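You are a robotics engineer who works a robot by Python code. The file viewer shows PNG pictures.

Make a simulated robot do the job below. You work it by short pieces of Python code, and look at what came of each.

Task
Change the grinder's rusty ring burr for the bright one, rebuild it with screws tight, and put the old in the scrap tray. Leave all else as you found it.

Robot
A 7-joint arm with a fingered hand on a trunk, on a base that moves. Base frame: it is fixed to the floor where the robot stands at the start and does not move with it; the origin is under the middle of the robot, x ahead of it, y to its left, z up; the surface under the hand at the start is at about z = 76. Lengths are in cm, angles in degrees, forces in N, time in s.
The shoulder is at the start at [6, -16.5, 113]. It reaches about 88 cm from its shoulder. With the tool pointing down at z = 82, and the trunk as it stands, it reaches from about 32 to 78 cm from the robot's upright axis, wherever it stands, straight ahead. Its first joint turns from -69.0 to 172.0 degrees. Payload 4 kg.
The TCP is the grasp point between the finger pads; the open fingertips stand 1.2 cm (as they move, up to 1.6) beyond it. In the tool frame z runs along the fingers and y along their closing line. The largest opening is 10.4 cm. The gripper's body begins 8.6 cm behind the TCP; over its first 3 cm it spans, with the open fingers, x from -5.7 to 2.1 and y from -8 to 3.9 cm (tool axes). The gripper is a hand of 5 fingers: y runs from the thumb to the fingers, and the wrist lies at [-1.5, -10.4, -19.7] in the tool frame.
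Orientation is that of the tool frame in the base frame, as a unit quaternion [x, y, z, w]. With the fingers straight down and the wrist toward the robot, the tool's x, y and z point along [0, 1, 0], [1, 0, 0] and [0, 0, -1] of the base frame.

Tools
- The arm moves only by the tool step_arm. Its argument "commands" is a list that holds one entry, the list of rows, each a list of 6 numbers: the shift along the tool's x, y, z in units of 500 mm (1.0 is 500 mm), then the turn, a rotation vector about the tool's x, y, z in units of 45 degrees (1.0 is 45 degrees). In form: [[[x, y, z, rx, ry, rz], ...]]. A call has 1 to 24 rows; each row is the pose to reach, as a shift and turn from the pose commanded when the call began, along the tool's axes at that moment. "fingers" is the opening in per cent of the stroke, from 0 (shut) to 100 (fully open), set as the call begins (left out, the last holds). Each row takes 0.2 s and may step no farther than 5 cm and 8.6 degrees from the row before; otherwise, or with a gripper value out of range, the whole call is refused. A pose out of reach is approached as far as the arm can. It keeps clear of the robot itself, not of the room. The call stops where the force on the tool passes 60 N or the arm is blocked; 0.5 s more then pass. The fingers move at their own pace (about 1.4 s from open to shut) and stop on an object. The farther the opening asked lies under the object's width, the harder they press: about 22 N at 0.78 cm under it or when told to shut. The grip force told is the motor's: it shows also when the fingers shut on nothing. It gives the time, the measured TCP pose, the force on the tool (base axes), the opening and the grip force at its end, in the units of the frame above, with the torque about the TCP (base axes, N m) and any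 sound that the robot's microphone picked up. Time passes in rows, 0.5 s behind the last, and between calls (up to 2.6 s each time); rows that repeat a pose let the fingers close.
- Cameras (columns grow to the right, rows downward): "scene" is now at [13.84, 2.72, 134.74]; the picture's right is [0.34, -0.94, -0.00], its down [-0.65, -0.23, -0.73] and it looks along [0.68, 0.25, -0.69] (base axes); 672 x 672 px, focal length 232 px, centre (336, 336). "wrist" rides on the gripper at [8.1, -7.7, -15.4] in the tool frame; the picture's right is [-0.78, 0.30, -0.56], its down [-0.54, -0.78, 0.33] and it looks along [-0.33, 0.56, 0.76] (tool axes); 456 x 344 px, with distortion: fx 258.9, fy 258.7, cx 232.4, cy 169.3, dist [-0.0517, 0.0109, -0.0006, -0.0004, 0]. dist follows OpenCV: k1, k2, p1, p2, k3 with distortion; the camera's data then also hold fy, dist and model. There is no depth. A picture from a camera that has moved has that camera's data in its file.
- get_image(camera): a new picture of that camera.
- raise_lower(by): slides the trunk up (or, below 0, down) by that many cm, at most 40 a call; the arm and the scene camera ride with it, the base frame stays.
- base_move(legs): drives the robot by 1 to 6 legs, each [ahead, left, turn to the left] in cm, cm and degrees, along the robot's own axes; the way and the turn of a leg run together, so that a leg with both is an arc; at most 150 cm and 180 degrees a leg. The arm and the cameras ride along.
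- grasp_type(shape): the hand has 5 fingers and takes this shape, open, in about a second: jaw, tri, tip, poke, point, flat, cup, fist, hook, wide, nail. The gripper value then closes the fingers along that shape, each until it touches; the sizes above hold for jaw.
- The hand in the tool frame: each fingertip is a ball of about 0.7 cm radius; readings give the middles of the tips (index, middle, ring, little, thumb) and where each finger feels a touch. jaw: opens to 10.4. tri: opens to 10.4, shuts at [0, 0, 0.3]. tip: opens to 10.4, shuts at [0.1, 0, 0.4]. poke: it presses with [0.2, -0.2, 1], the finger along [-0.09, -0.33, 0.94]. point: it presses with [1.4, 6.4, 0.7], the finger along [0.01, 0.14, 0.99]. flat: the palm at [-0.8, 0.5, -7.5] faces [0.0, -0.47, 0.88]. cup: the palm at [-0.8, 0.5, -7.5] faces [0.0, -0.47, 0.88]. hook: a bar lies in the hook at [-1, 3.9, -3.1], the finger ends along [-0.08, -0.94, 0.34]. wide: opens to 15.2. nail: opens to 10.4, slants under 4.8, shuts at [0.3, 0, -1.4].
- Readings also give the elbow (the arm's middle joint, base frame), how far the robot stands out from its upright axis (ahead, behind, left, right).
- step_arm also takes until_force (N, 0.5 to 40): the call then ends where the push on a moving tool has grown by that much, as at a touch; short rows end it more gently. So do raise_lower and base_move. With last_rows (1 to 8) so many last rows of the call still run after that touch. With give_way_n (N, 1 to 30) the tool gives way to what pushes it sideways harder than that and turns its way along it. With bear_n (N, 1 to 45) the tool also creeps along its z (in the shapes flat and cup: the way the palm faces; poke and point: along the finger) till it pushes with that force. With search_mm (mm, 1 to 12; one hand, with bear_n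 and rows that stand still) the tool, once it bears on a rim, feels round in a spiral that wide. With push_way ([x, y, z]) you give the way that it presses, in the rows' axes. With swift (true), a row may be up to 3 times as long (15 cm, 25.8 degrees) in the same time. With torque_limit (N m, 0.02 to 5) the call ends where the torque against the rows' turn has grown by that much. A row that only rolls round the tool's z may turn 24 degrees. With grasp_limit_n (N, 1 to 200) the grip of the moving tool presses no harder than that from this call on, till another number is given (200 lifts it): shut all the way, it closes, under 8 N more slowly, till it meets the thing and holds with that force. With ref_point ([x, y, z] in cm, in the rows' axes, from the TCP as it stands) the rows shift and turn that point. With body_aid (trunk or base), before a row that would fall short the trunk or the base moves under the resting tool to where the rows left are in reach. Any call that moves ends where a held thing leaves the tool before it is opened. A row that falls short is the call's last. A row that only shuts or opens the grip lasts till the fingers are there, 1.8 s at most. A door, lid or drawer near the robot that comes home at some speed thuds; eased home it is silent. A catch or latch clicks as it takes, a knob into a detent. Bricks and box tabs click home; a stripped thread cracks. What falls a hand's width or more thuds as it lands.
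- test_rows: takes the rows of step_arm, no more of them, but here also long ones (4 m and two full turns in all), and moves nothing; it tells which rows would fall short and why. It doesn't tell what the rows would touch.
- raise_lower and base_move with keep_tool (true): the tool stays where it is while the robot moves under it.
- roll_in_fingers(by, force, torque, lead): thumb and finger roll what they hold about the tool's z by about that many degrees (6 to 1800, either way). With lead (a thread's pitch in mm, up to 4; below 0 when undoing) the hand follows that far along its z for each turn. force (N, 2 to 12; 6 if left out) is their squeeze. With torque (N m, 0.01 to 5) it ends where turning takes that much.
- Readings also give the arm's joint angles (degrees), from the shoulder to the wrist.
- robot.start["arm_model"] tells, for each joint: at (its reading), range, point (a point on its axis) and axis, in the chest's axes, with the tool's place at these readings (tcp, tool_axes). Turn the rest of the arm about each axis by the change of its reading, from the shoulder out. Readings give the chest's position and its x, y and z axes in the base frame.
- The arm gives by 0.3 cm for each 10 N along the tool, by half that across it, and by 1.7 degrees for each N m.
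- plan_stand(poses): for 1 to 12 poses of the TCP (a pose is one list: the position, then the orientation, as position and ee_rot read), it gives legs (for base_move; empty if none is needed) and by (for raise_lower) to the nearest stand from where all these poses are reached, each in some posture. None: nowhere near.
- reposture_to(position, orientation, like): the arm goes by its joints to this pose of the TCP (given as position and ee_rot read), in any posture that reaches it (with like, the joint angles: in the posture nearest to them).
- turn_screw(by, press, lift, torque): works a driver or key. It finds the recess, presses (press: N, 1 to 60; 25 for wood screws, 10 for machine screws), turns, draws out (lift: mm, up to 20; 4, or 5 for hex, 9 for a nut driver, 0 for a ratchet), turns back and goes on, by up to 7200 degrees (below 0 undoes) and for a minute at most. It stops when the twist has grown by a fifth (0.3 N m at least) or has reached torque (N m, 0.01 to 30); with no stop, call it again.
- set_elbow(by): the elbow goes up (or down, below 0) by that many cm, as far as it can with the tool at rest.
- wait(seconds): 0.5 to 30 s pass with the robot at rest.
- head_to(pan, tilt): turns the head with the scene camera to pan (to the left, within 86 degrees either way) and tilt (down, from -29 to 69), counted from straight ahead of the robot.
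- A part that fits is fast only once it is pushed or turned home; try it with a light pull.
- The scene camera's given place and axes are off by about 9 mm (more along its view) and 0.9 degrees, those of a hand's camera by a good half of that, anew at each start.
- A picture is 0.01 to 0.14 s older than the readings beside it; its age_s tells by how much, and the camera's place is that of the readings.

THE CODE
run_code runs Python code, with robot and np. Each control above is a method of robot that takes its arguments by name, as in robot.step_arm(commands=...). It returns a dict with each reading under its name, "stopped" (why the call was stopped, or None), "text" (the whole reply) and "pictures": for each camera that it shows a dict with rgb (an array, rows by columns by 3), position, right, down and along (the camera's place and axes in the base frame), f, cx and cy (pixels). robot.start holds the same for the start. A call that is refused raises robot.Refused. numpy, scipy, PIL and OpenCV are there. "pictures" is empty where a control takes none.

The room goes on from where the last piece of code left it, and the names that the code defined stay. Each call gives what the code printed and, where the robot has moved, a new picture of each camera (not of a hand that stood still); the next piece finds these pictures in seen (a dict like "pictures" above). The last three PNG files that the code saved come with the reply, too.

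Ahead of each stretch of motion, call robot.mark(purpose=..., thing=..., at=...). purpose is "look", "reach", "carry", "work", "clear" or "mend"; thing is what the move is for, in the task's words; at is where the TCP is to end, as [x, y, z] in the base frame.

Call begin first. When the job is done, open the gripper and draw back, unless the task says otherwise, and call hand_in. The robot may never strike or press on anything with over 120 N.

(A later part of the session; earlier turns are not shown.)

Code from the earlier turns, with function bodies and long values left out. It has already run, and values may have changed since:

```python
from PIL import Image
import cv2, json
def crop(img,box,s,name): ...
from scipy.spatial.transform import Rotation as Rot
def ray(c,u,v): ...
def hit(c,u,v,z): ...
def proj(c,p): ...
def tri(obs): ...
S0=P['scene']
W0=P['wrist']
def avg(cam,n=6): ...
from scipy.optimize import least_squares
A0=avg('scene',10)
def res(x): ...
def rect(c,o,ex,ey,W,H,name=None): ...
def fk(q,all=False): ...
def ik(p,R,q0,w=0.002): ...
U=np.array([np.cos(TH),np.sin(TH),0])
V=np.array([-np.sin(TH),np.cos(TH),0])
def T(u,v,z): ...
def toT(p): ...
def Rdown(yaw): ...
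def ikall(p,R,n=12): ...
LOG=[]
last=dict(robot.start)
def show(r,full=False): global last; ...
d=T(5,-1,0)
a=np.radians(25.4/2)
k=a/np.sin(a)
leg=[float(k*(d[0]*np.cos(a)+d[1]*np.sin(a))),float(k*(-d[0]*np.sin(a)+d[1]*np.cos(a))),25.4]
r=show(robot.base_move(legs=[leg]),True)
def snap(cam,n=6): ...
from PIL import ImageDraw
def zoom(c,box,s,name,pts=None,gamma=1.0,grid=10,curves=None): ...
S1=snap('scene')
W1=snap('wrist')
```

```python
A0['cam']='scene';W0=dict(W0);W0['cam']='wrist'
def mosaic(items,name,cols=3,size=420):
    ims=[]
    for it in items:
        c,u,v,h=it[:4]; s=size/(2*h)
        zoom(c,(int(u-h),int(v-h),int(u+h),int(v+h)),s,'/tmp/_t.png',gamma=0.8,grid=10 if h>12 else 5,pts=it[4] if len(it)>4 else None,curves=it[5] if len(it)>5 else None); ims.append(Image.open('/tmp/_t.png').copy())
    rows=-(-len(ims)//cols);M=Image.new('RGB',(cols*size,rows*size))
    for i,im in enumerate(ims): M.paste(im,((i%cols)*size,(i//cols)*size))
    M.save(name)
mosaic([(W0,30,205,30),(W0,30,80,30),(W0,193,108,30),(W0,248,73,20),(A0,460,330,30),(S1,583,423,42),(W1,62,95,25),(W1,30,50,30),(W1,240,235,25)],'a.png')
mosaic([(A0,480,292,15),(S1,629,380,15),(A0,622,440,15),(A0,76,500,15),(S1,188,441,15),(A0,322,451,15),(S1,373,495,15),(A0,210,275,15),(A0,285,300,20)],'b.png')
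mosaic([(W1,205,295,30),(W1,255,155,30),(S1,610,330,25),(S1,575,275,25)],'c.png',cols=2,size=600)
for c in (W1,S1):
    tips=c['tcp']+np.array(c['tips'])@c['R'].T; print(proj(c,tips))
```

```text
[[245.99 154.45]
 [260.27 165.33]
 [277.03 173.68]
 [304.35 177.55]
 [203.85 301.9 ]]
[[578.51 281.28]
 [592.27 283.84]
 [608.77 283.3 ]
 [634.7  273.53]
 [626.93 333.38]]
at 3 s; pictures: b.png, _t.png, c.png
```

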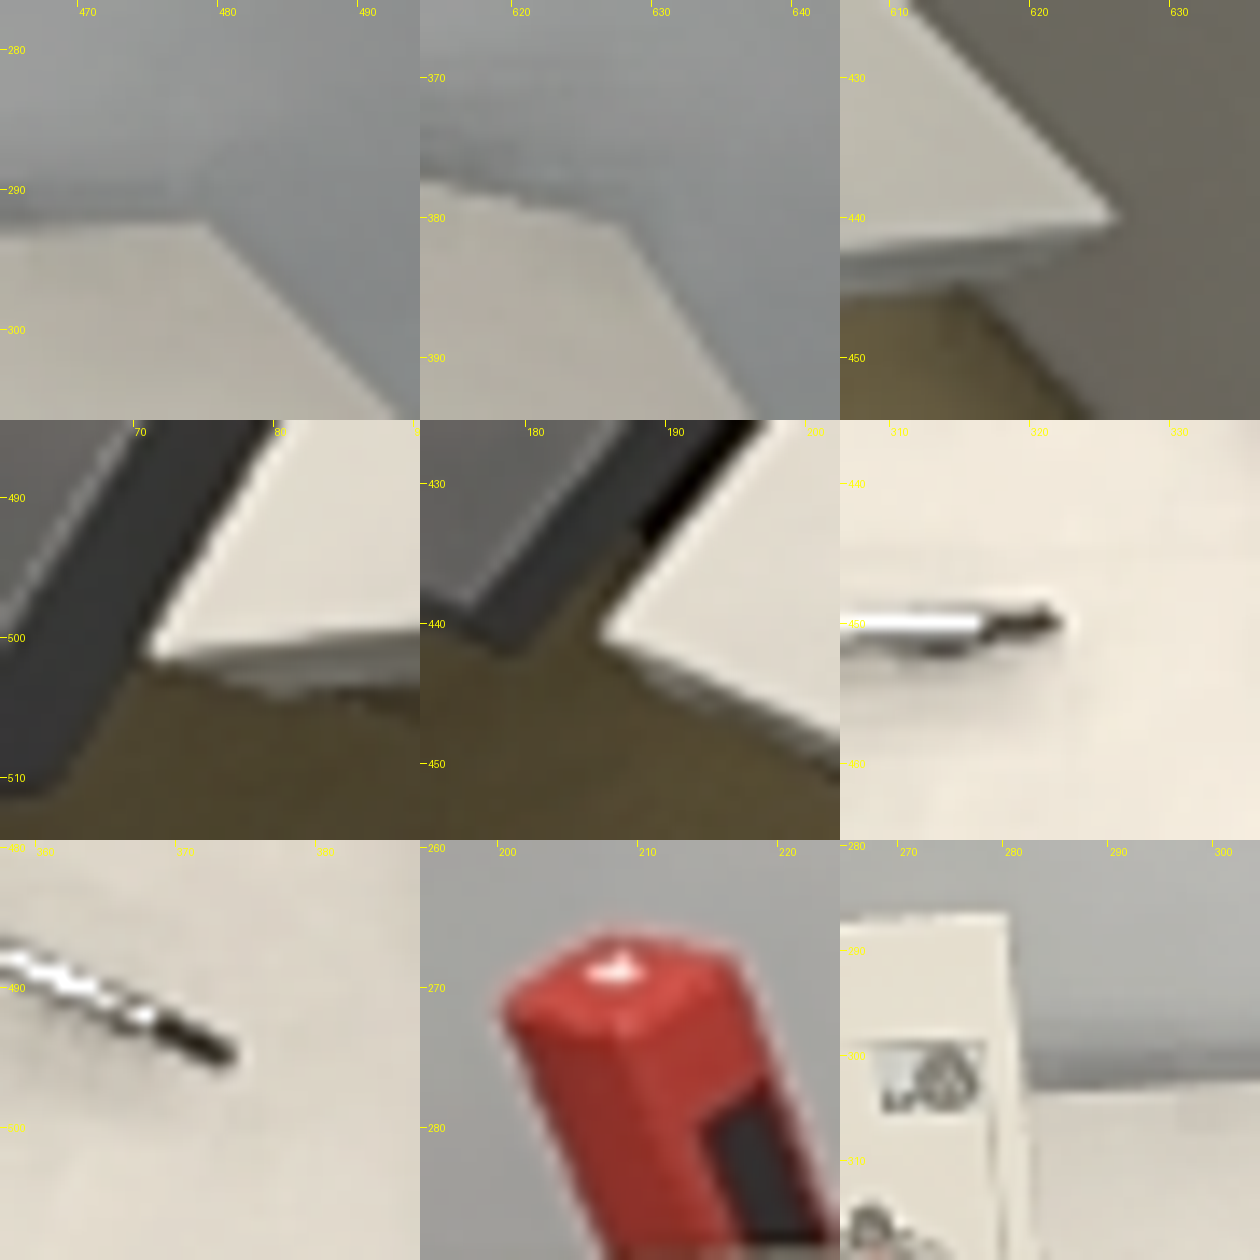

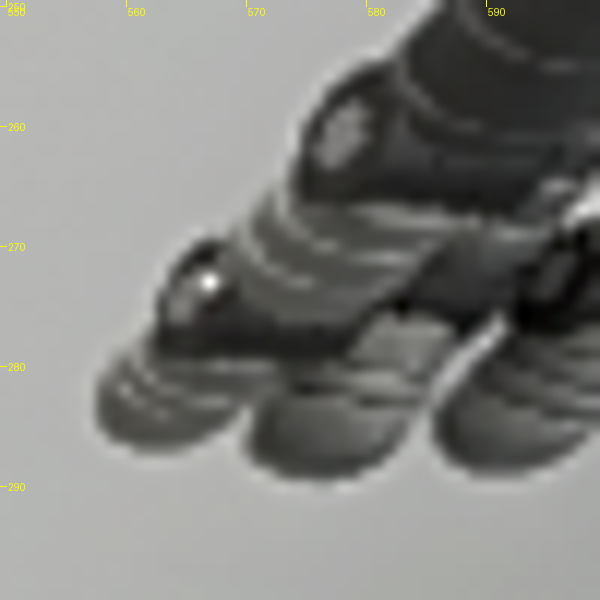

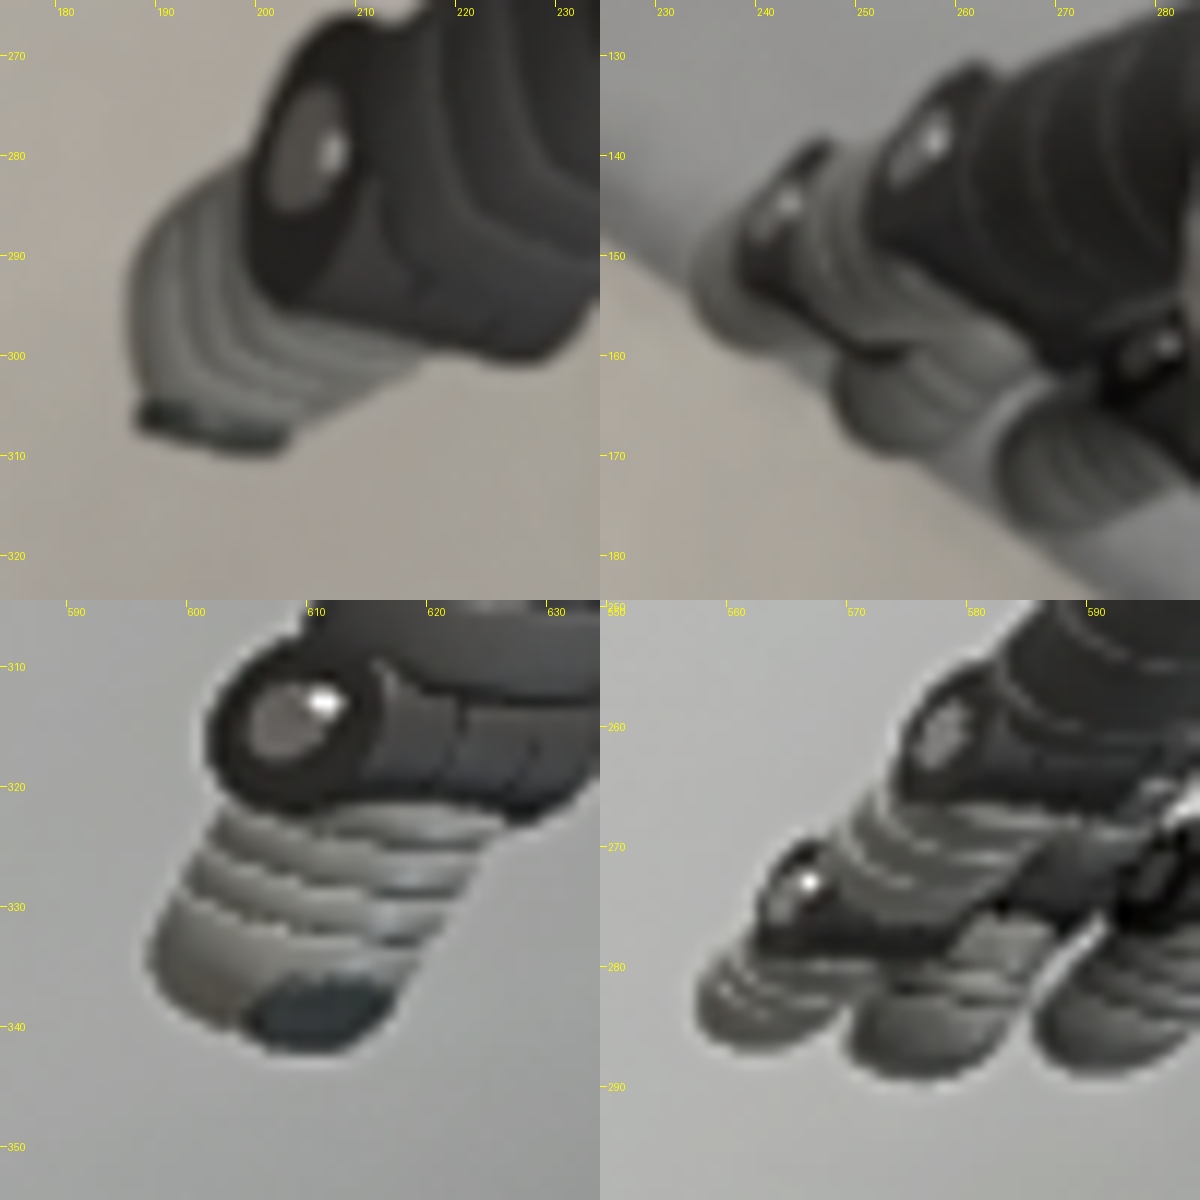

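View /workdir/runs/start0/a.png

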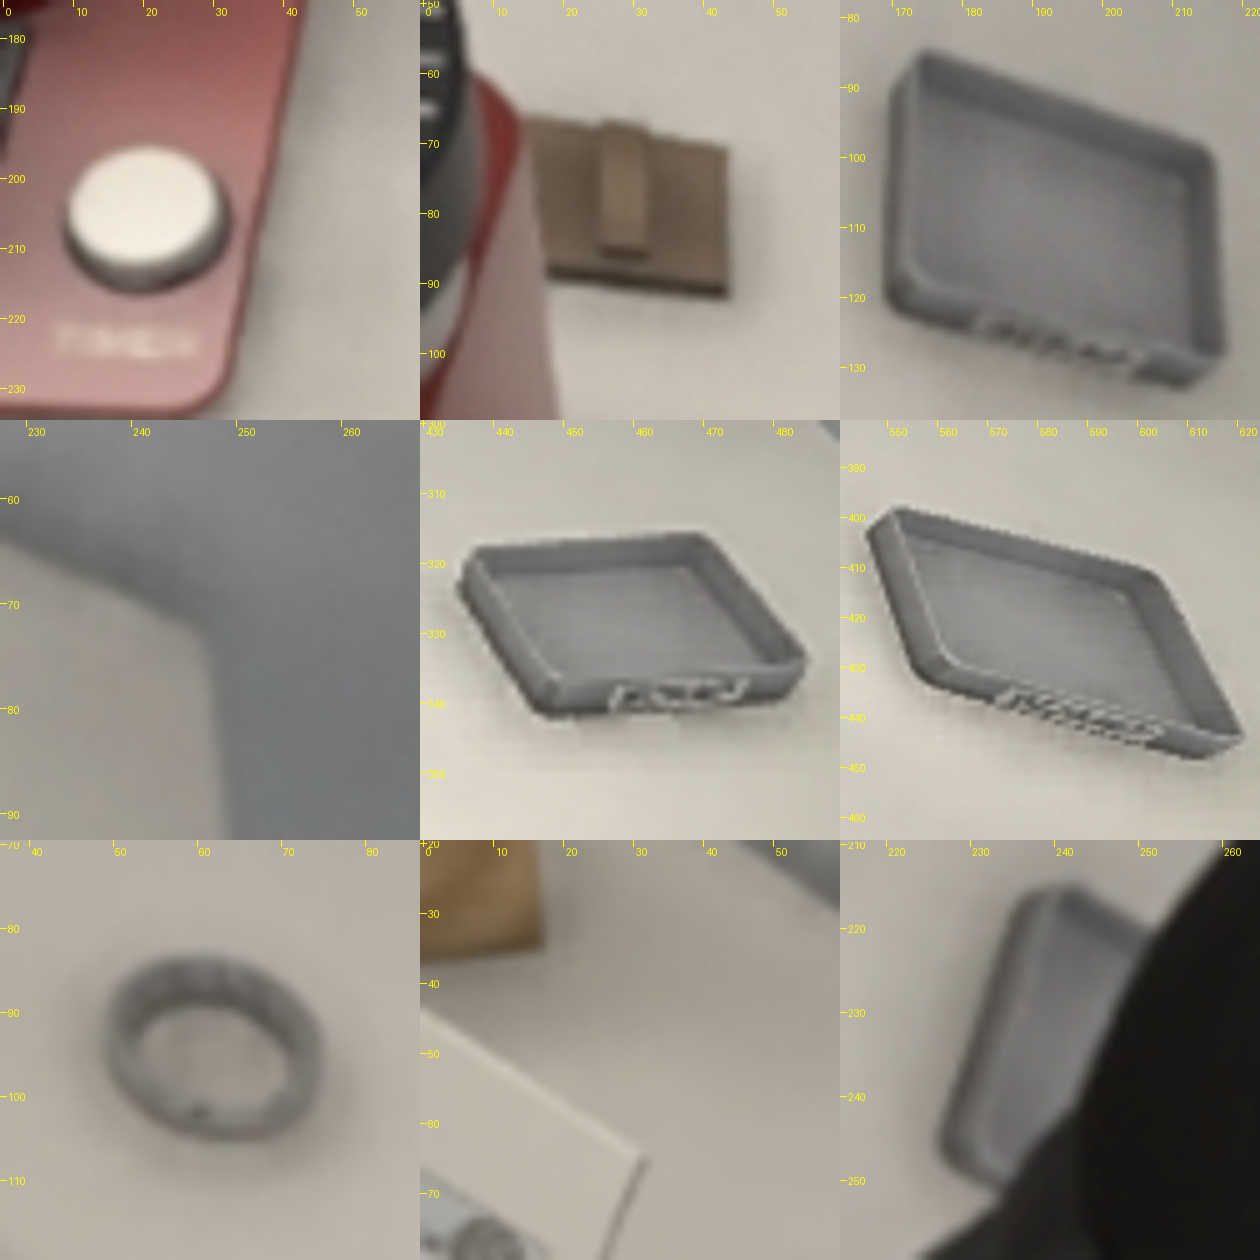

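```python
from scipy.ndimage import map_coordinates, gaussian_filter
CAL={'scene':np.zeros(6),'wrist':np.zeros(6)}
def cal(c,x=None,dx=None):
    x=CAL[c['cam']] if x is None else x
    if dx is not None: x=x+dx
    B=np.c_[c['right'],c['down'],c['along']]; B=Rot.from_matrix(B).as_matrix()
    d=dict(c); d['position']=np.array(c['position'])+B@x[:3]
    B=B@Rot.from_rotvec(np.radians(x[3:])).as_matrix()
    d['right'],d['down'],d['along']=B.T; return d
def rays(c,uv):
    uv=np.atleast_2d(np.array(uv,float))
    if 'dist' in c:
        K=np.array([[c['f'],0,c['cx']],[0,c['fy'],c['cy']],[0,0,1]])
        xy=cv2.undistortPoints(uv.reshape(-1,1,2),K,np.array(c['dist'],float)).reshape(-1,2)
    else: xy=(uv-[c['cx'],c['cy']])/c['f']
    return np.c_[xy,np.ones(len(xy))]@np.array([c['right'],c['down'],c['along']])
def hits(c,uv,z):
    d=rays(c,uv);p=np.array(c['position']);return p+d*((z-p[2])/d[:,2])[:,None]
def circ(cen,r,a0=0,a1=360,n=72,ex=U,ey=V):
    a=np.radians(np.linspace(a0,a1,n,endpoint=False)); return np.array(cen)+r*(np.cos(a)[:,None]*ex+np.sin(a)[:,None]*ey)
def edges(c,pts3,cen3,w=3,sign=0,thr=3,ch=None):
    cc=cal(c); uv=proj(cc,pts3); t=np.gradient(uv,axis=0); nn=np.c_[t[:,1],-t[:,0]]; nn/=np.linalg.norm(nn,axis=1)[:,None]
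    o=proj(cc,cen3); nn*=np.sign(((uv-o)*nn).sum(1))[:,None]
    g=c['rgb'].astype(float); g=g.mean(2) if ch is None else g@np.array(ch)
    s=np.arange(-w,w+.01,.1); out=[]
    for p,n_ in zip(uv,nn):
        q=p+s[:,None]*n_
        if q.min()<1 or q[:,0].max()>g.shape[1]-2 or q[:,1].max()>g.shape[0]-2: continue
        f=lambda q:map_coordinates(g,[q[:,1],q[:,0]],order=1)
        tt=np.array([-n_[1],n_[0]])
        dgr=sum(f(q+.6*n_+k*tt)-f(q-.6*n_+k*tt) for k in(-.7,0,.7))/3; dgr=dgr*sign if sign else abs(dgr)
        dgr=gaussian_filter(dgr,2.5); i=dgr.argmax()
        if dgr[i]>thr and 2<i<len(s)-3: out.append(q[i])
    return np.array(out)
PTS={ # name: [(picture,u,v,sigma)]
 'timer':[(A0,395.1,408.0,.5),(S1,465.2,491,.5),(W1,86.3,309,.5),(W0,20.0,203.6,.5)],
 'knob':[(A0,367.7,269.9,.5),(S1,484.8,349.7,.5),(W1,110.3,200,.5)],
 'cap':[(A0,368.7,367,.6),(S1,451,444.3,.6),(W1,47.5,289,.6)],
 'tBR':[(A0,479.3,292.3,.5),(S1,628,380.6,.5),(W0,247,73,.7)],
 'tFL':[(A0,70.5,501.7,.5),(S1,185,441,.5)],
 'tFR':[(A0,626.8,440.2,.5)],
 'sdtip':[(A0,321.8,450,.5),(S1,374,495.2,.5)],
 'drv':[(A0,208.4,268.6,.5),(S1,321.8,283,.5)],
 'cardTR':[(A0,280.5,286.3,.5),(S1,381.6,322.7,.5),(W1,32,65,.7)],
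 'cardTL':[(A0,111.8,295.8,.6),(S1,249.3,294.5,.6)],
 'trayBL':[(A0,437.4,317.8,.7),(S1,551.5,398.4,.8),(W0,174.5,85,.7),(W1,240,215.2,.8)],
 'trayFR':[(A0,484.3,333.8,.7),(S1,620.7,444,.8),(W0,217.3,128.3,.7)],
 'trayBR':[(A0,470.3,315.8,.7),(S1,604,411,.8),(W0,215.3,98.8,.7)],
 'hole1':[(A0,325.6,350.2,.5),(S1,404.5,389.9,.5)],
}
FIX=[] # known points: (picture, xyz, u, v, sigma)
def tipsW(c): return c['tcp']+np.array(c['tips'])@c['R'].T
for i,(u,v) in {0:(240.8,152.7),1:(255.3,162.7),2:(271.8,170.6),4:(197.5,298)}.items(): FIX.append((W1,tipsW(W1)[i],u,v,1.0 if i<4 else 2))
for i,(u,v) in {0:(564,282),1:(577,284.3),2:(593,283.7),4:(607,334)}.items(): FIX.append((S1,tipsW(S1)[i],u,v,1.2 if i<4 else 2.5))
CIRC={} # name: dict(init=[x,y,z,r], obs=[(picture,uv)], axis=group)
ZC={'tBR':'table','tFL':'table','tFR':'table'}
ZK={} # known heights name:(z,sigma)
SOL={}
def BA(verbose=True):
    pics=[]
    def pid(c):
        for i,p in enumerate(pics):
            if p is c: return i
        pics.append(c); return len(pics)-1
    names=list(PTS);cn=list(CIRC)
    for n in names:
        for o in PTS[n]: pid(o[0])
    for o in FIX: pid(o[0])
    for n in cn:
        for o in CIRC[n]['obs']: pid(o[0])
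    x0=[CAL['scene'],CAL['wrist'],[SOL.get('table',76.)],np.zeros(6*len(pics))]
    for n in names:
        o=PTS[n]; x0.append(SOL[n] if n in SOL else (tri([(cal(c),u,v) for c,u,v,s in o])[0] if len(o)>1 else hit(cal(o[0][0]),o[0][1],o[0][2],76)))
    for n in cn: x0.append(SOL.get(n,CIRC[n]['init']))
    x0=np.concatenate(x0); o1=13+6*len(pics); o2=o1+3*len(names)
    def f(x,rep=False):
        cs=[cal(c,x[:6] if c['cam']=='scene' else x[6:12],x[13+6*i:19+6*i]) for i,c in enumerate(pics)]
        r=[x[:3]/[.6,.6,1.0],x[3:6]/.7,x[6:9]/[.35,.35,.5],x[9:12]/.45,[(x[12]-76)/ZK.get('table',(76,.5))[1]+(76-ZK.get('table',(76,.5))[0])/ZK.get('table',(76,.5))[1]],(x[13:o1].reshape(-1,6)/[.04,.04,.04,.08,.08,.08]).ravel()]
        for j,n in enumerate(names):
            p=x[o1+3*j:o1+3*j+3]; e=[(proj(cs[pid(c)],p)-[u,v])/s for c,u,v,s in PTS[n]]; r+=e
            if n in ZC: r.append([(p[2]-x[12])/.03])
            if n in ZK: r.append([(p[2]-ZK[n][0])/ZK[n][1]])
            if rep: print(n,toT(p),np.round(np.concatenate(e),1))
        for c,p,u,v,s in FIX:
            r.append((proj(cs[pid(c)],p)-[u,v])/s)
        if rep: print('fix',np.round(np.concatenate(r[-len(FIX):]),1))
        first={}
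        for j,n in enumerate(cn):
            p=x[o2+4*j:o2+4*j+4]; rr=[]
            for c,uv in CIRC[n]['obs']:
                cc=cs[pid(c)]; h=hits(cc,uv,p[2]); dv=h[:,:2]-p[:2]; dn=np.linalg.norm(dv,axis=1)
                q=np.c_[p[:2]+dv/dn[:,None]*p[3],h[:,2]]; t=np.c_[-dv[:,1],dv[:,0],0*dn]/dn[:,None]
                a=proj(cc,q); b=proj(cc,q+.01*t)-a; b/=np.linalg.norm(b,axis=1)[:,None]
                e=(uv-a)[:,0]*b[:,1]-(uv-a)[:,1]*b[:,0]; r.append(e/(.3*np.sqrt(max(1,len(uv)/8)))); rr.append((len(uv),round(float(e.mean()),2),round(float(e.std()),2)))
            g=CIRC[n].get('axis')
            if g:
                if g in first: r.append((p[:2]-first[g])/CIRC[n].get('asig',.03))
                else: first[g]=p[:2]
            if n in ZK: r.append([(p[2]-ZK[n][0])/ZK[n][1]])
            if rep: print(n,toT(p[:3]),'r %.2f'%p[3],rr)
        return np.concatenate([np.ravel(a) for a in r])
    s=least_squares(f,x0,loss='soft_l1',f_scale=1.5,max_nfev=30); x=s.x
    CAL['scene']=x[:6].copy();CAL['wrist']=x[6:12].copy();SOL['table']=x[12]
    for j,n in enumerate(names): SOL[n]=x[o1+3*j:o1+3*j+3].copy()
    for j,n in enumerate(cn): SOL[n]=x[o2+4*j:o2+4*j+4].copy()
    if verbose: f(x,True)
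    sd=np.sqrt(np.diag(np.linalg.pinv(s.jac.T@s.jac)))
    print('cal',CAL,'table %.2f'%x[12],'sd',sd[:13],'cost',s.cost)
BA()
k=SOL['knob']
for z in (111,111.5,112,112.5):
    h=hits(cal(W1),[(38,207),(162,207),(100,151),(90,264)],z); print(z,[toT(a) for a in h])
```

```text
timer [ 42.46 -23.02  80.07] [ 0.2  0.5 -0.1 -1.1  0.1  0.2  0.   0.2]
knob [ 53.18 -14.9  113.91] [-0.5 -0.2  0.5  0.6 -0.  -0.2]
cap [ 43.7  -14.77  96.56] [-0.1 -0.3 -0.1  0.3  0.  -0. ]
tBR [ 97.38 -79.47  75.97] [-0.3  0.1  0.1  0.2  0.3 -0.2]
tFL [30.82 50.36 75.97] [ 0.  -0.2 -0.2  0.2]
tFR [ 29.95 -79.27  75.97] [0. 0.]
sdtip [35.52 -3.44 76.42] [ 0.4 -0.3 -0.5  0.1]
drv [88.52 30.01 98.72] [-0.2  0.1  0.2 -0.1]
cardTR [ 68.58   4.4  102.33] [ 0.1  0.1  0.5  1.  -0.1 -0.8]
cardTL [ 69.24  47.11 102.11] [ 0.2 -0.1 -0.3  0.1]
trayBL [ 78.03 -50.12  78.91] [-0.4  0.6  0.1  0.  -0.5 -0.2  1.3  0.2]
trayFR [ 68.12 -63.46  78.68] [ 0.6 -0.2 -0.4 -0.2 -0.   0.2]
trayBR [ 77.37 -62.69  79.66] [-0.1 -0.4 -0.1  0.2  0.1  0.2]
hole1 [67.49 -6.62 77.35] [-0.  0.  0. -0.]
fix [ 0.1 -0.2 -0.3  0.5 -0.3  0.9  0.5 -0.8 -0.1 -0.4  0.2 -0.3  0.1 -0.3  0.2 -0.5]
cal {'scene': array([ 1.44, -0.14, -0.36,  0.06,  0.23,  0.41]), 'wrist': array([ 0.25,  0.14, -0.35, -0.15,  0.42,  0.03])} table 75.97 sd [0.22 0.21 0.19 0.23 0.26 0.18 0.14 0.11 0.21 0.23 0.33 0.19 0.45] cost 9.297828693996543
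111 [array([ 50.06,  -9.64, 111.  ]), array([ 56.27, -20.56, 111.  ]), array([ 58.48, -11.07, 111.  ]), array([ 47.36, -16.65, 111.  ])]
111.5 [array([ 49.98,  -9.71, 111.5 ]), array([ 56.08, -20.45, 111.5 ]), array([ 58.26, -11.12, 111.5 ]), array([ 47.32, -16.6 , 111.5 ])]
112 [array([ 49.89,  -9.78, 112.  ]), array([ 55.9 , -20.34, 112.  ]), array([ 58.04, -11.17, 112.  ]), array([ 47.28, -16.56, 112.  ])]
112.5 [array([ 49.81,  -9.85, 112.5 ]), array([ 55.71, -20.24, 112.5 ]), array([ 57.81, -11.21, 112.5 ]), array([ 47.24, -16.52, 112.5 ])]
at 3 s; pictures: none, as the robot has not moved
```

```python
ax=SOL['knob'][:2].copy()
def C(z,a=None): a=ax if a is None else a; return np.array([a[0],a[1],z])
obs=[]
for c,a0,a1 in((W1,-140,110),(S1,-110,60),(A0,-100,70)):
    e=edges(c,circ(C(112.1),6.05,a0,a1,50),C(112.1),w=3,sign=1); obs.append((c,e))
CIRC['lid']=dict(init=[*ax,112.1,6.05],obs=obs,axis='g')
e=edges(W1,circ(C(113.9),1.1,-100,60,20),C(113.9),w=2,sign=0)
BA()
ax=SOL['lid'][:2].copy()
cv=[circ(C(z),r,n=60) for z,r in((SOL['lid'][2],SOL['lid'][3]),(108,6.0),(101.5,5.9),(99,5.9),(101.5,2.8))]
zoom(S1,(410,325,535,450),9,'a.png',gamma=0.7,curves=[proj(cal(S1),a) for a in cv])
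zoom(A0,(320,255,410,370),10,'b.png',gamma=0.7,curves=[proj(cal(A0),a) for a in cv])
```

```text
timer [ 42.46 -23.05  80.03] [ 0.3  0.5 -0.  -1.1  0.   0.2  0.   0.2]
knob [ 53.19 -14.91 113.9 ] [-0.4 -0.2  0.6  0.7 -0.1 -0.3]
cap [ 43.7  -14.78  96.53] [ 0.  -0.2 -0.   0.3 -0.  -0.1]
tBR [ 97.4  -79.53  75.96] [-0.3  0.1  0.1  0.2  0.3 -0.2]
tFL [30.81 50.33 75.96] [-0.  -0.2 -0.1  0.3]
tFR [ 29.94 -79.35  75.96] [-0.  0.]
sdtip [35.51 -3.45 76.4 ] [ 0.4 -0.3 -0.5  0.1]
drv [88.64 30.05 98.61] [-0.2  0.1  0.2 -0.1]
cardTR [ 68.61   4.39 102.28] [ 0.2  0.1  0.6  1.  -0.1 -1. ]
cardTL [ 69.31  47.17 102.02] [ 0.2 -0.1 -0.3  0.1]
trayBL [ 78.05 -50.17  78.88] [-0.3  0.6  0.1  0.  -0.5 -0.2  1.2  0.2]
trayFR [ 68.12 -63.5   78.68] [ 0.7 -0.3 -0.4 -0.2 -0.   0.2]
trayBR [ 77.38 -62.74  79.65] [-0.1 -0.5 -0.2  0.2  0.1  0.2]
hole1 [67.52 -6.65 77.28] [-0.  0.  0. -0.]
fix [ 0.  -0.3 -0.3  0.5 -0.3  0.8  0.5 -0.8 -0.1 -0.4  0.2 -0.2  0.2 -0.2  0.3 -0.4]
lid [ 53.14 -14.93 112.17] r 6.08 [(50, -0.0, 0.15), (50, 0.0, 0.11), (50, 0.0, 0.11)]
cal {'scene': array([ 1.41, -0.16, -0.35,  0.03,  0.26,  0.4 ]), 'wrist': array([ 0.24,  0.14, -0.34, -0.16,  0.45,  0.01])} table 75.96 sd [0.21 0.19 0.17 0.22 0.25 0.17 0.14 0.1  0.19 0.22 0.31 0.19 0.45] cost 11.328224146178158
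at 3 s; pictures: a.png, b.png
```

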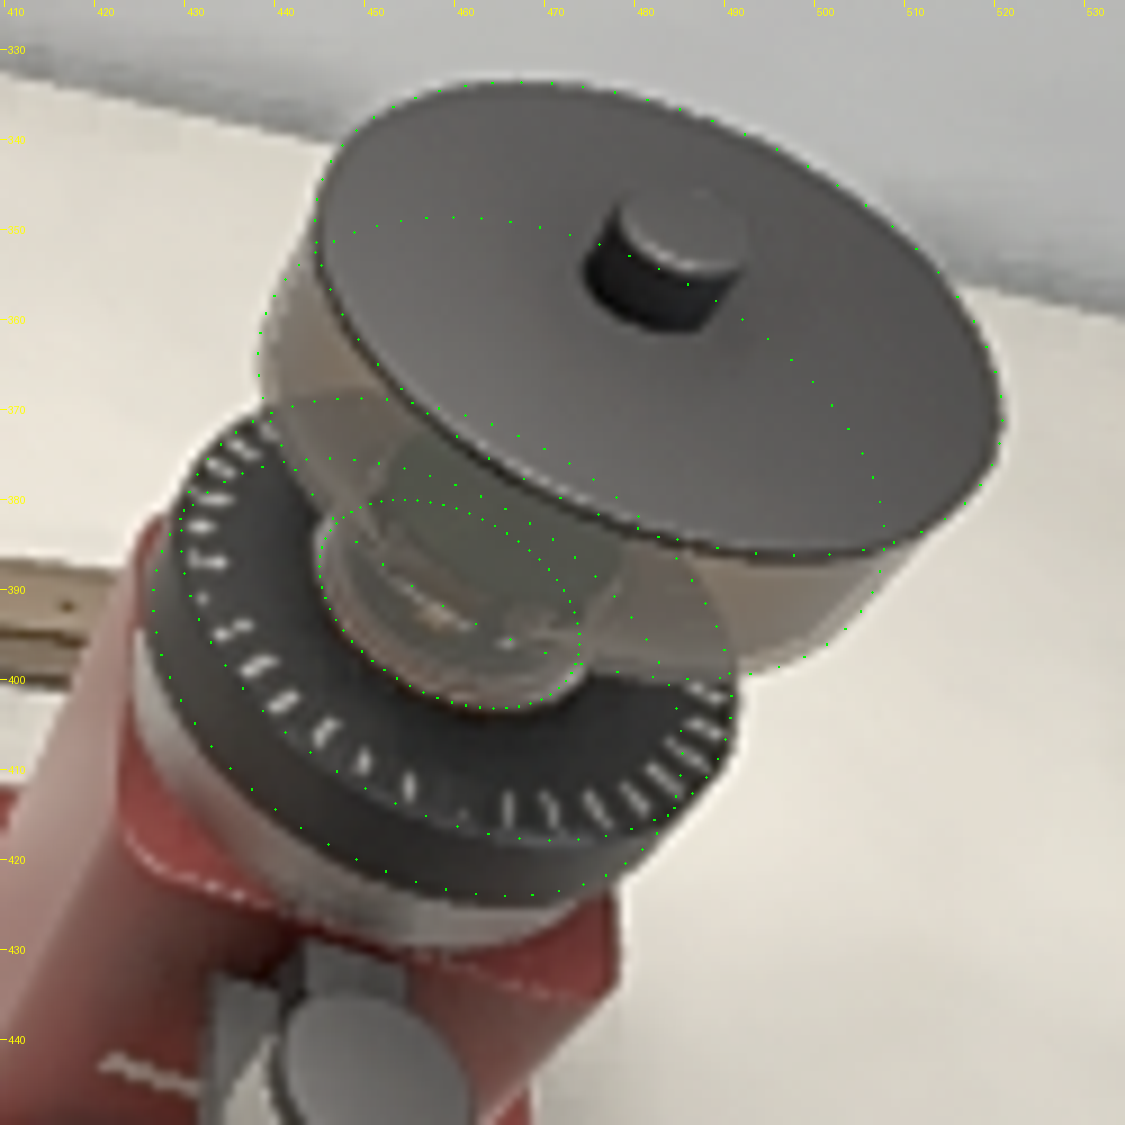

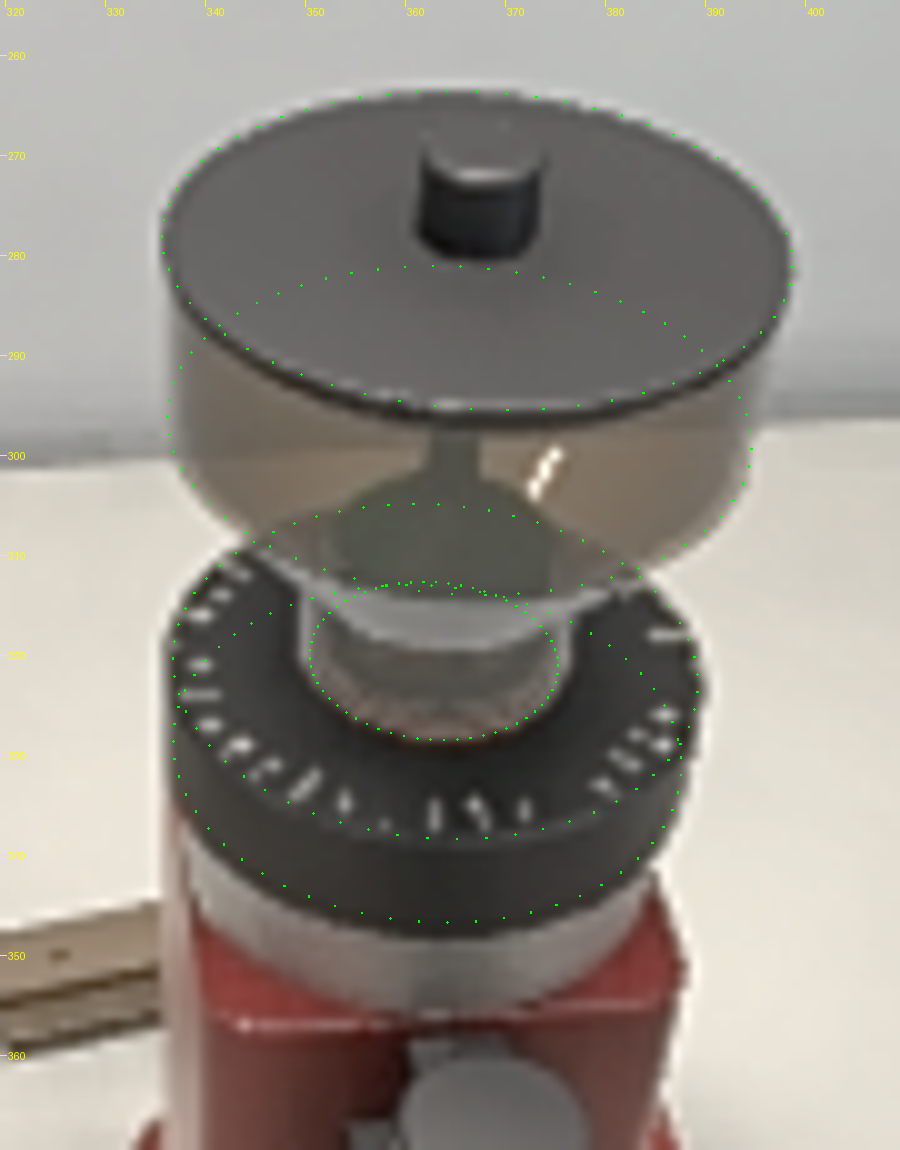

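```python
def RT(yaw=0,tilt=None):
    R=Rdown(25.3+yaw)
    return R if tilt is None else Rot.from_rotvec(np.radians(T(*tilt))).as_matrix()@R
def pose(r=None):
    r=r or last; return np.array(r['position'],float),Rot.from_quat(r['ee_rot']).as_matrix()
CMD=[None]
def base_pose():
    p,R=pose()
    if CMD[0] is not None:
        pc,Rc=CMD[0]
        if np.linalg.norm(pc-p)<0.8 and Rot.from_matrix(Rc@R.T).magnitude()<np.radians(2.5): return pc,Rc
    return p,R
def rows_of(poses,p0,R0):
    return [[*map(float,R0.T@(p-p0)/50),*map(float,Rot.from_matrix(R0.T@R).as_rotvec()/np.radians(45))] for p,R in poses]
def path(wps,p0,R0,step=3.5,rstep=7.,rad=3.,ease=True,n=None):
    # polyline through the waypoints with rounded corners, eased at both ends
    Ps=[p0]+[np.array(w[0],float) for w in wps]; Rs=[R0]
    for w in wps: Rs.append(w[1] if len(w)>1 and w[1] is not None else Rs[-1])
    L=[max(np.linalg.norm(Ps[i+1]-Ps[i])/step,np.degrees(Rot.from_matrix(Rs[i].T@Rs[i+1]).magnitude())/rstep,1e-3) for i in range(len(wps))]
    S=np.r_[0,np.cumsum(L)]
    def at(s):
        i=min(max(np.searchsorted(S,s,side='right')-1,0),len(L)-1);f=(s-S[i])/L[i]
        return np.r_[Ps[i]+(Ps[i+1]-Ps[i])*f,Rot.from_matrix(R0.T@Rs[i]@Rot.from_rotvec(Rot.from_matrix(Rs[i].T@Rs[i+1]).as_rotvec()*f).as_matrix()).as_rotvec()]
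    def sm(s):
        h=min(rad/step,s,S[-1]-s)
        return at(s) if h<1e-6 or len(wps)==1 else np.mean([at(s+h*k) for k in np.linspace(-1,1,11)],0)
    if n is None: n=int(np.ceil(S[-1]))+(2 if ease and S[-1]>1 else 0)
    v=np.ones(n)
    if ease and n>=4: v[0]=.45;v[-1]=.3;v[-2]=.7;v[1]=.85 if n>4 else .8
    ss=np.cumsum(v)/v.sum()*S[-1]
    out=[]
    for s in ss:
        x=sm(min(s,S[-1])); out.append((x[:3],R0@Rot.from_rotvec(x[3:]).as_matrix()))
    return out
def chest(r=None):
    r=r or last; return np.array(r['chest position']),np.array(r['chest axes']).T
def test(wps,**k):
    p0,R0=base_pose(); ps=path(wps,p0,R0,**k)
    if len(ps)>24: ps=path(wps,p0,R0,**{**k,'n':24})
    r=robot.test_rows(commands=[rows_of(ps,p0,R0)]); print(len(ps),r['text'][:700])
def go(wps,fingers=None,hold=0,pre=0,step=3.5,rstep=7.,rad=3.,ease=True,n=None,**kw):
    p0,R0=base_pose(); ps=[(p0,R0)]*pre+(path(wps,p0,R0,step,rstep,rad,ease,n) if wps else [])
    ps+=[ps[-1] if ps else (p0,R0)]*hold
    if len(ps)>24 and not pre and not hold:
        q=path(wps,p0,R0,step,rstep,rad,ease,24)
        d=[(np.linalg.norm(b[0]-a[0]),np.degrees(Rot.from_matrix(a[1].T@b[1]).magnitude())) for a,b in zip([(p0,R0)]+q,q)]
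        if max(x[0] for x in d)<4.9 and max(x[1] for x in d)<8.5 and len(ps)<31: ps=q
    while ps:
        ch,ps=ps[:24],ps[24:]
        a=dict(commands=[rows_of(ch,p0,R0)],**kw)
        if fingers is not None: a['fingers']=float(fingers)
        r=show(robot.step_arm(**a))
        CMD[0]=None if (r['stopped'] or any(k in kw for k in('bear_n','give_way_n','search_mm'))) else ch[-1]
        if r['stopped']: break
        p0,R0=ch[-1]; fingers=None
    return r
def tips(): print('tips',last['fingertips'],'q',last['joint angles'],'elbow',toT(last['elbow']),'trunkz',last['chest position'][2])
robot.mark(purpose='reach',thing='hopper',at=C(109.5).tolist())
show(robot.grasp_type(shape='wide')); tips()
go([(C(117.5)+V*0.5,RT(0))]); tips()
S2=snap('scene');W2=snap('wrist')
zoom(S2,(420,230,640,440),5,'a.png',gamma=0.7,pts=proj(cal(S2),tipsW(S2)))
zoom(W2,(0,0,456,344),2.6,'b.png',gamma=0.7,pts=proj(cal(W2),tipsW(W2)),grid=20,curves=[proj(cal(W2),circ(SOL['lid'][:3],SOL['lid'][3]))])
```

```text
t 4.2 T [ 52.9  -21.78 125.61] yaw -0.1 z [-0.  0. -1.] F [-0.66 -0.69 -0.1 ] M [-0.01  0.   -0.01] w 14.84 ff 0.1 stop None
tips [[0.53, 8.23, -1.33], [-1.11, 8.06, -1.09], [-2.74, 7.89, -1.23], [-4.47, 7.28, -3.22], [-0.01, -8.32, -1.4]] q [-9.9, 132.0, 34.4, 112.5, 110.1, -62.3, 45.6] elbow [ 16.6  -41.89 143.91] trunkz 121.11
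t 6.7 T [ 53.15 -14.45 117.58] yaw -0.1 z [-0.  0. -1.] F [-0.1   0.27 -0.2 ] M [0.04 0.03 0.02] w 15.21 ff 0.1 stop None
    joints allow a turn about the tool's z of: [70.0, -160.0]
tips [[0.64, 8.19, -1.45], [-1.13, 8.33, -1.32], [-2.82, 8.24, -1.72], [-4.64, 7.78, -3.81], [-0.01, -8.41, -1.52]] q [-23.7, 136.7, 42.6, 122.0, 95.7, -57.3, 68.1] elbow [ 22.82 -39.78 143.65] trunkz 121.06
at 7 s; pictures: scene, wrist, a.png, b.png
```

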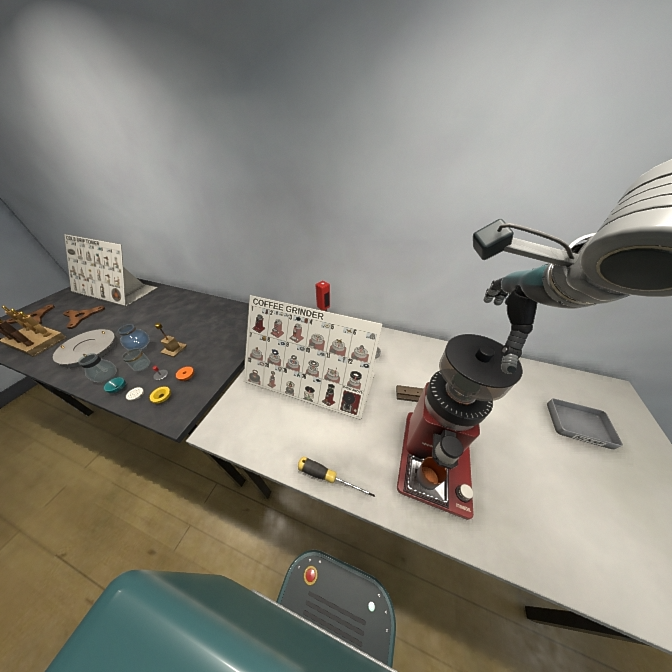

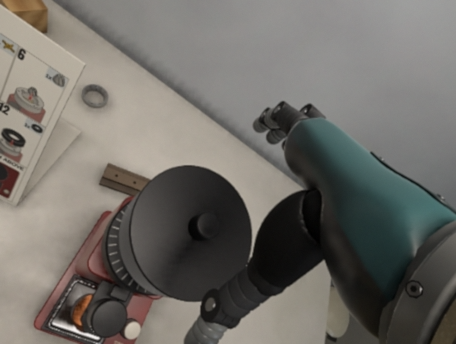

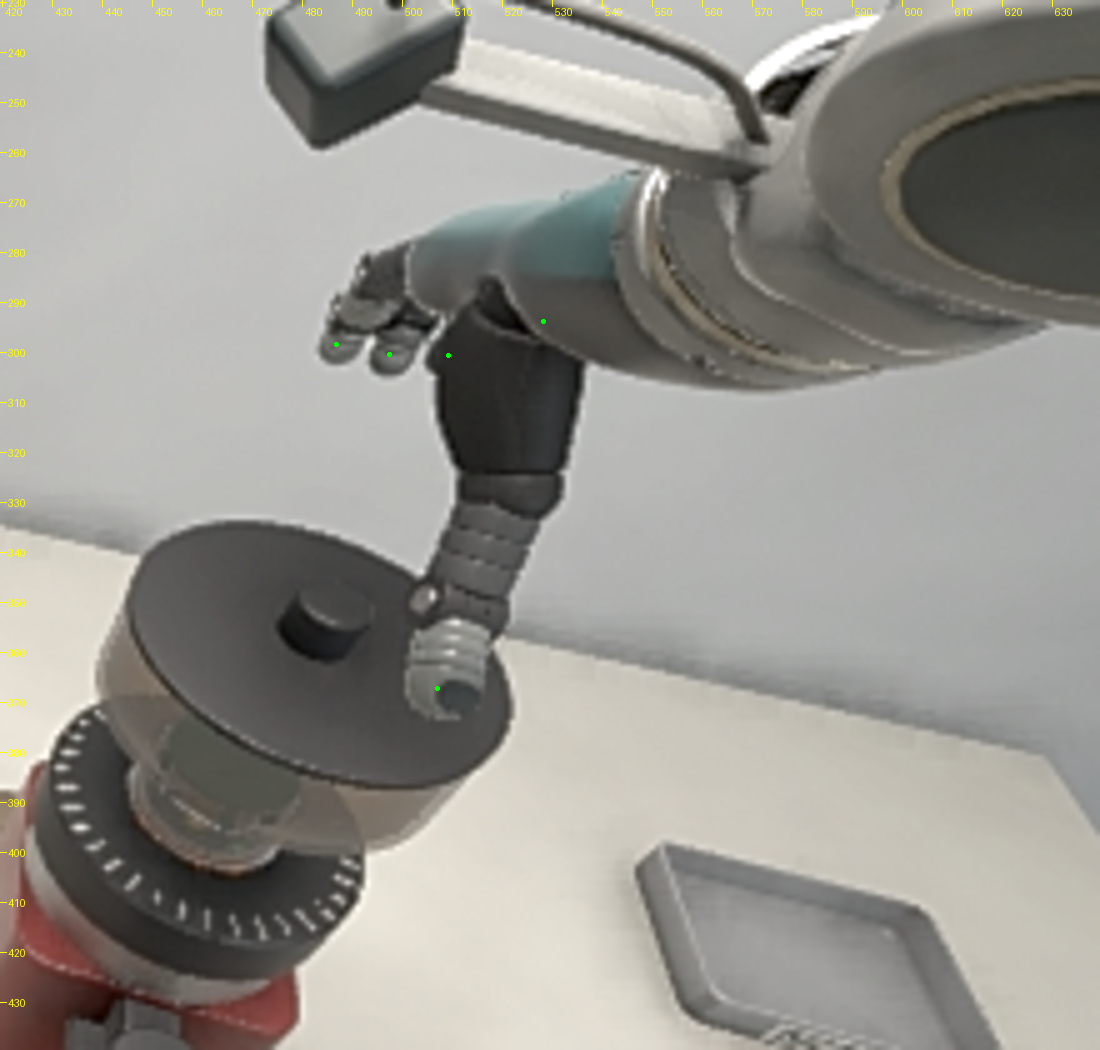

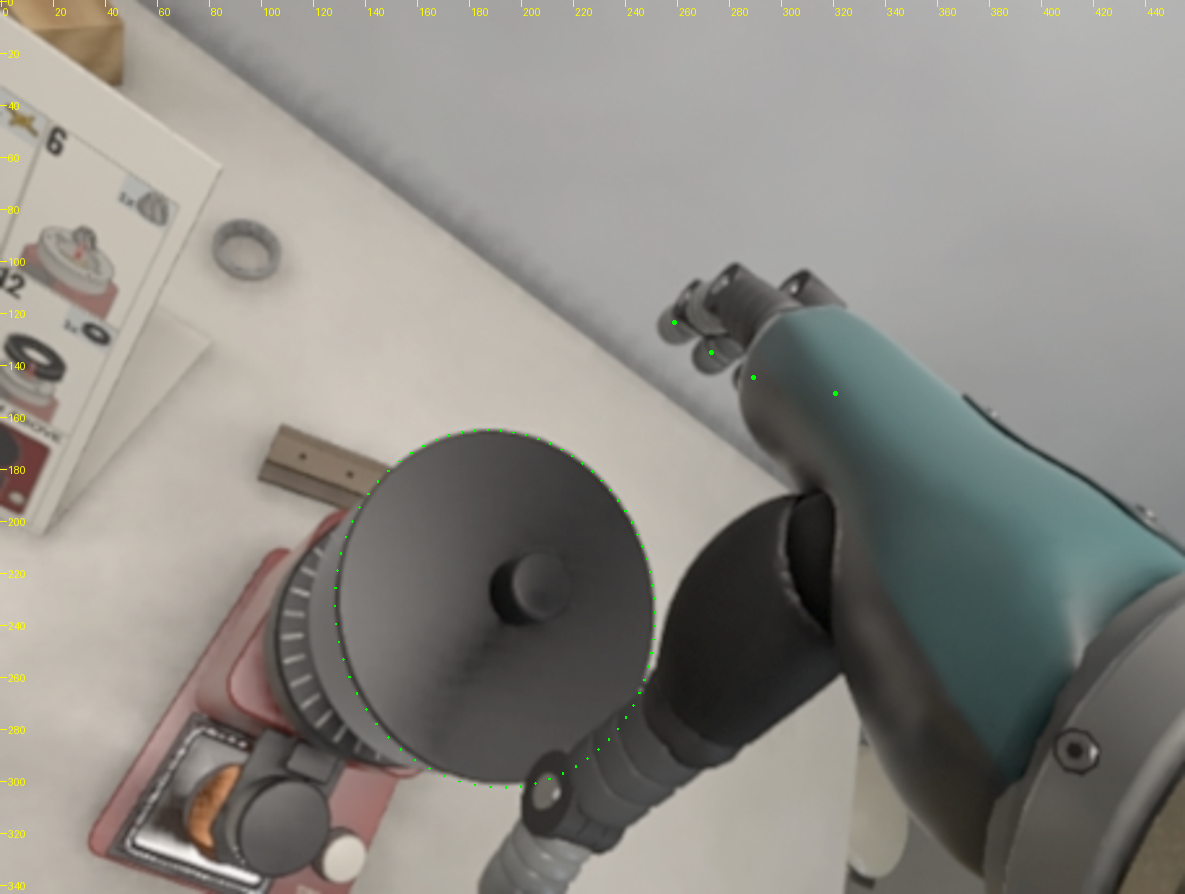

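```python
def intool(c,p): return c['R'].T@(p-c['tcp'])
for n,a,b in (('thumbDIP',(504.5,349),(209.5,304)),('idxDIP',(487,291),(264,113)),('idxPIP',(492,283.5),(279,108))):
    p,e=tri([(cal(S2),*a),(cal(W2),*b)]); print(n,intool(S2,p),e)
for n,a,b in (('thumbDIP jaw',(607.7,314.6),(204.8,279.5)),('idxDIP',(565.5,274.3),(241.7,146)),('idxPIP',(577.8,260.5),(256.3,140))):
    p,e=tri([(cal(S1),*a),(cal(W1),*b)]); print(n,intool(S1,p),e)
mosaic([(W2,205,228,25),(W2,125,178,28),(W2,95,95,25),(W2,115,318,30),(W2,270,120,25),(S2,497,295,20),(W2,30,130,45),(W2,70,70,30),(W2,25,25,25)],'a.png')
```

```text
thumbDIP [ 0.54 -6.34 -2.72] [[-0.3, 0.0], [0.5, 0.2]]
idxDIP [ 1.43  7.52 -3.24] [[-0.1, 0.0], [0.1, 0.1]]
idxPIP [ 1.62  6.29 -5.39] [[0.3, -0.1], [-0.6, -0.2]]
thumbDIP jaw [ 0.9  -5.18 -1.65] [[0.1, 0.0], [-0.1, -0.1]]
idxDIP [ 1.39  5.26 -1.04] [[-0.1, -0.0], [0.0, 0.1]]
idxPIP [ 1.6   4.41 -3.43] [[0.2, 0.1], [-0.2, -0.3]]
at 7 s; pictures: _t.png, a.png
```

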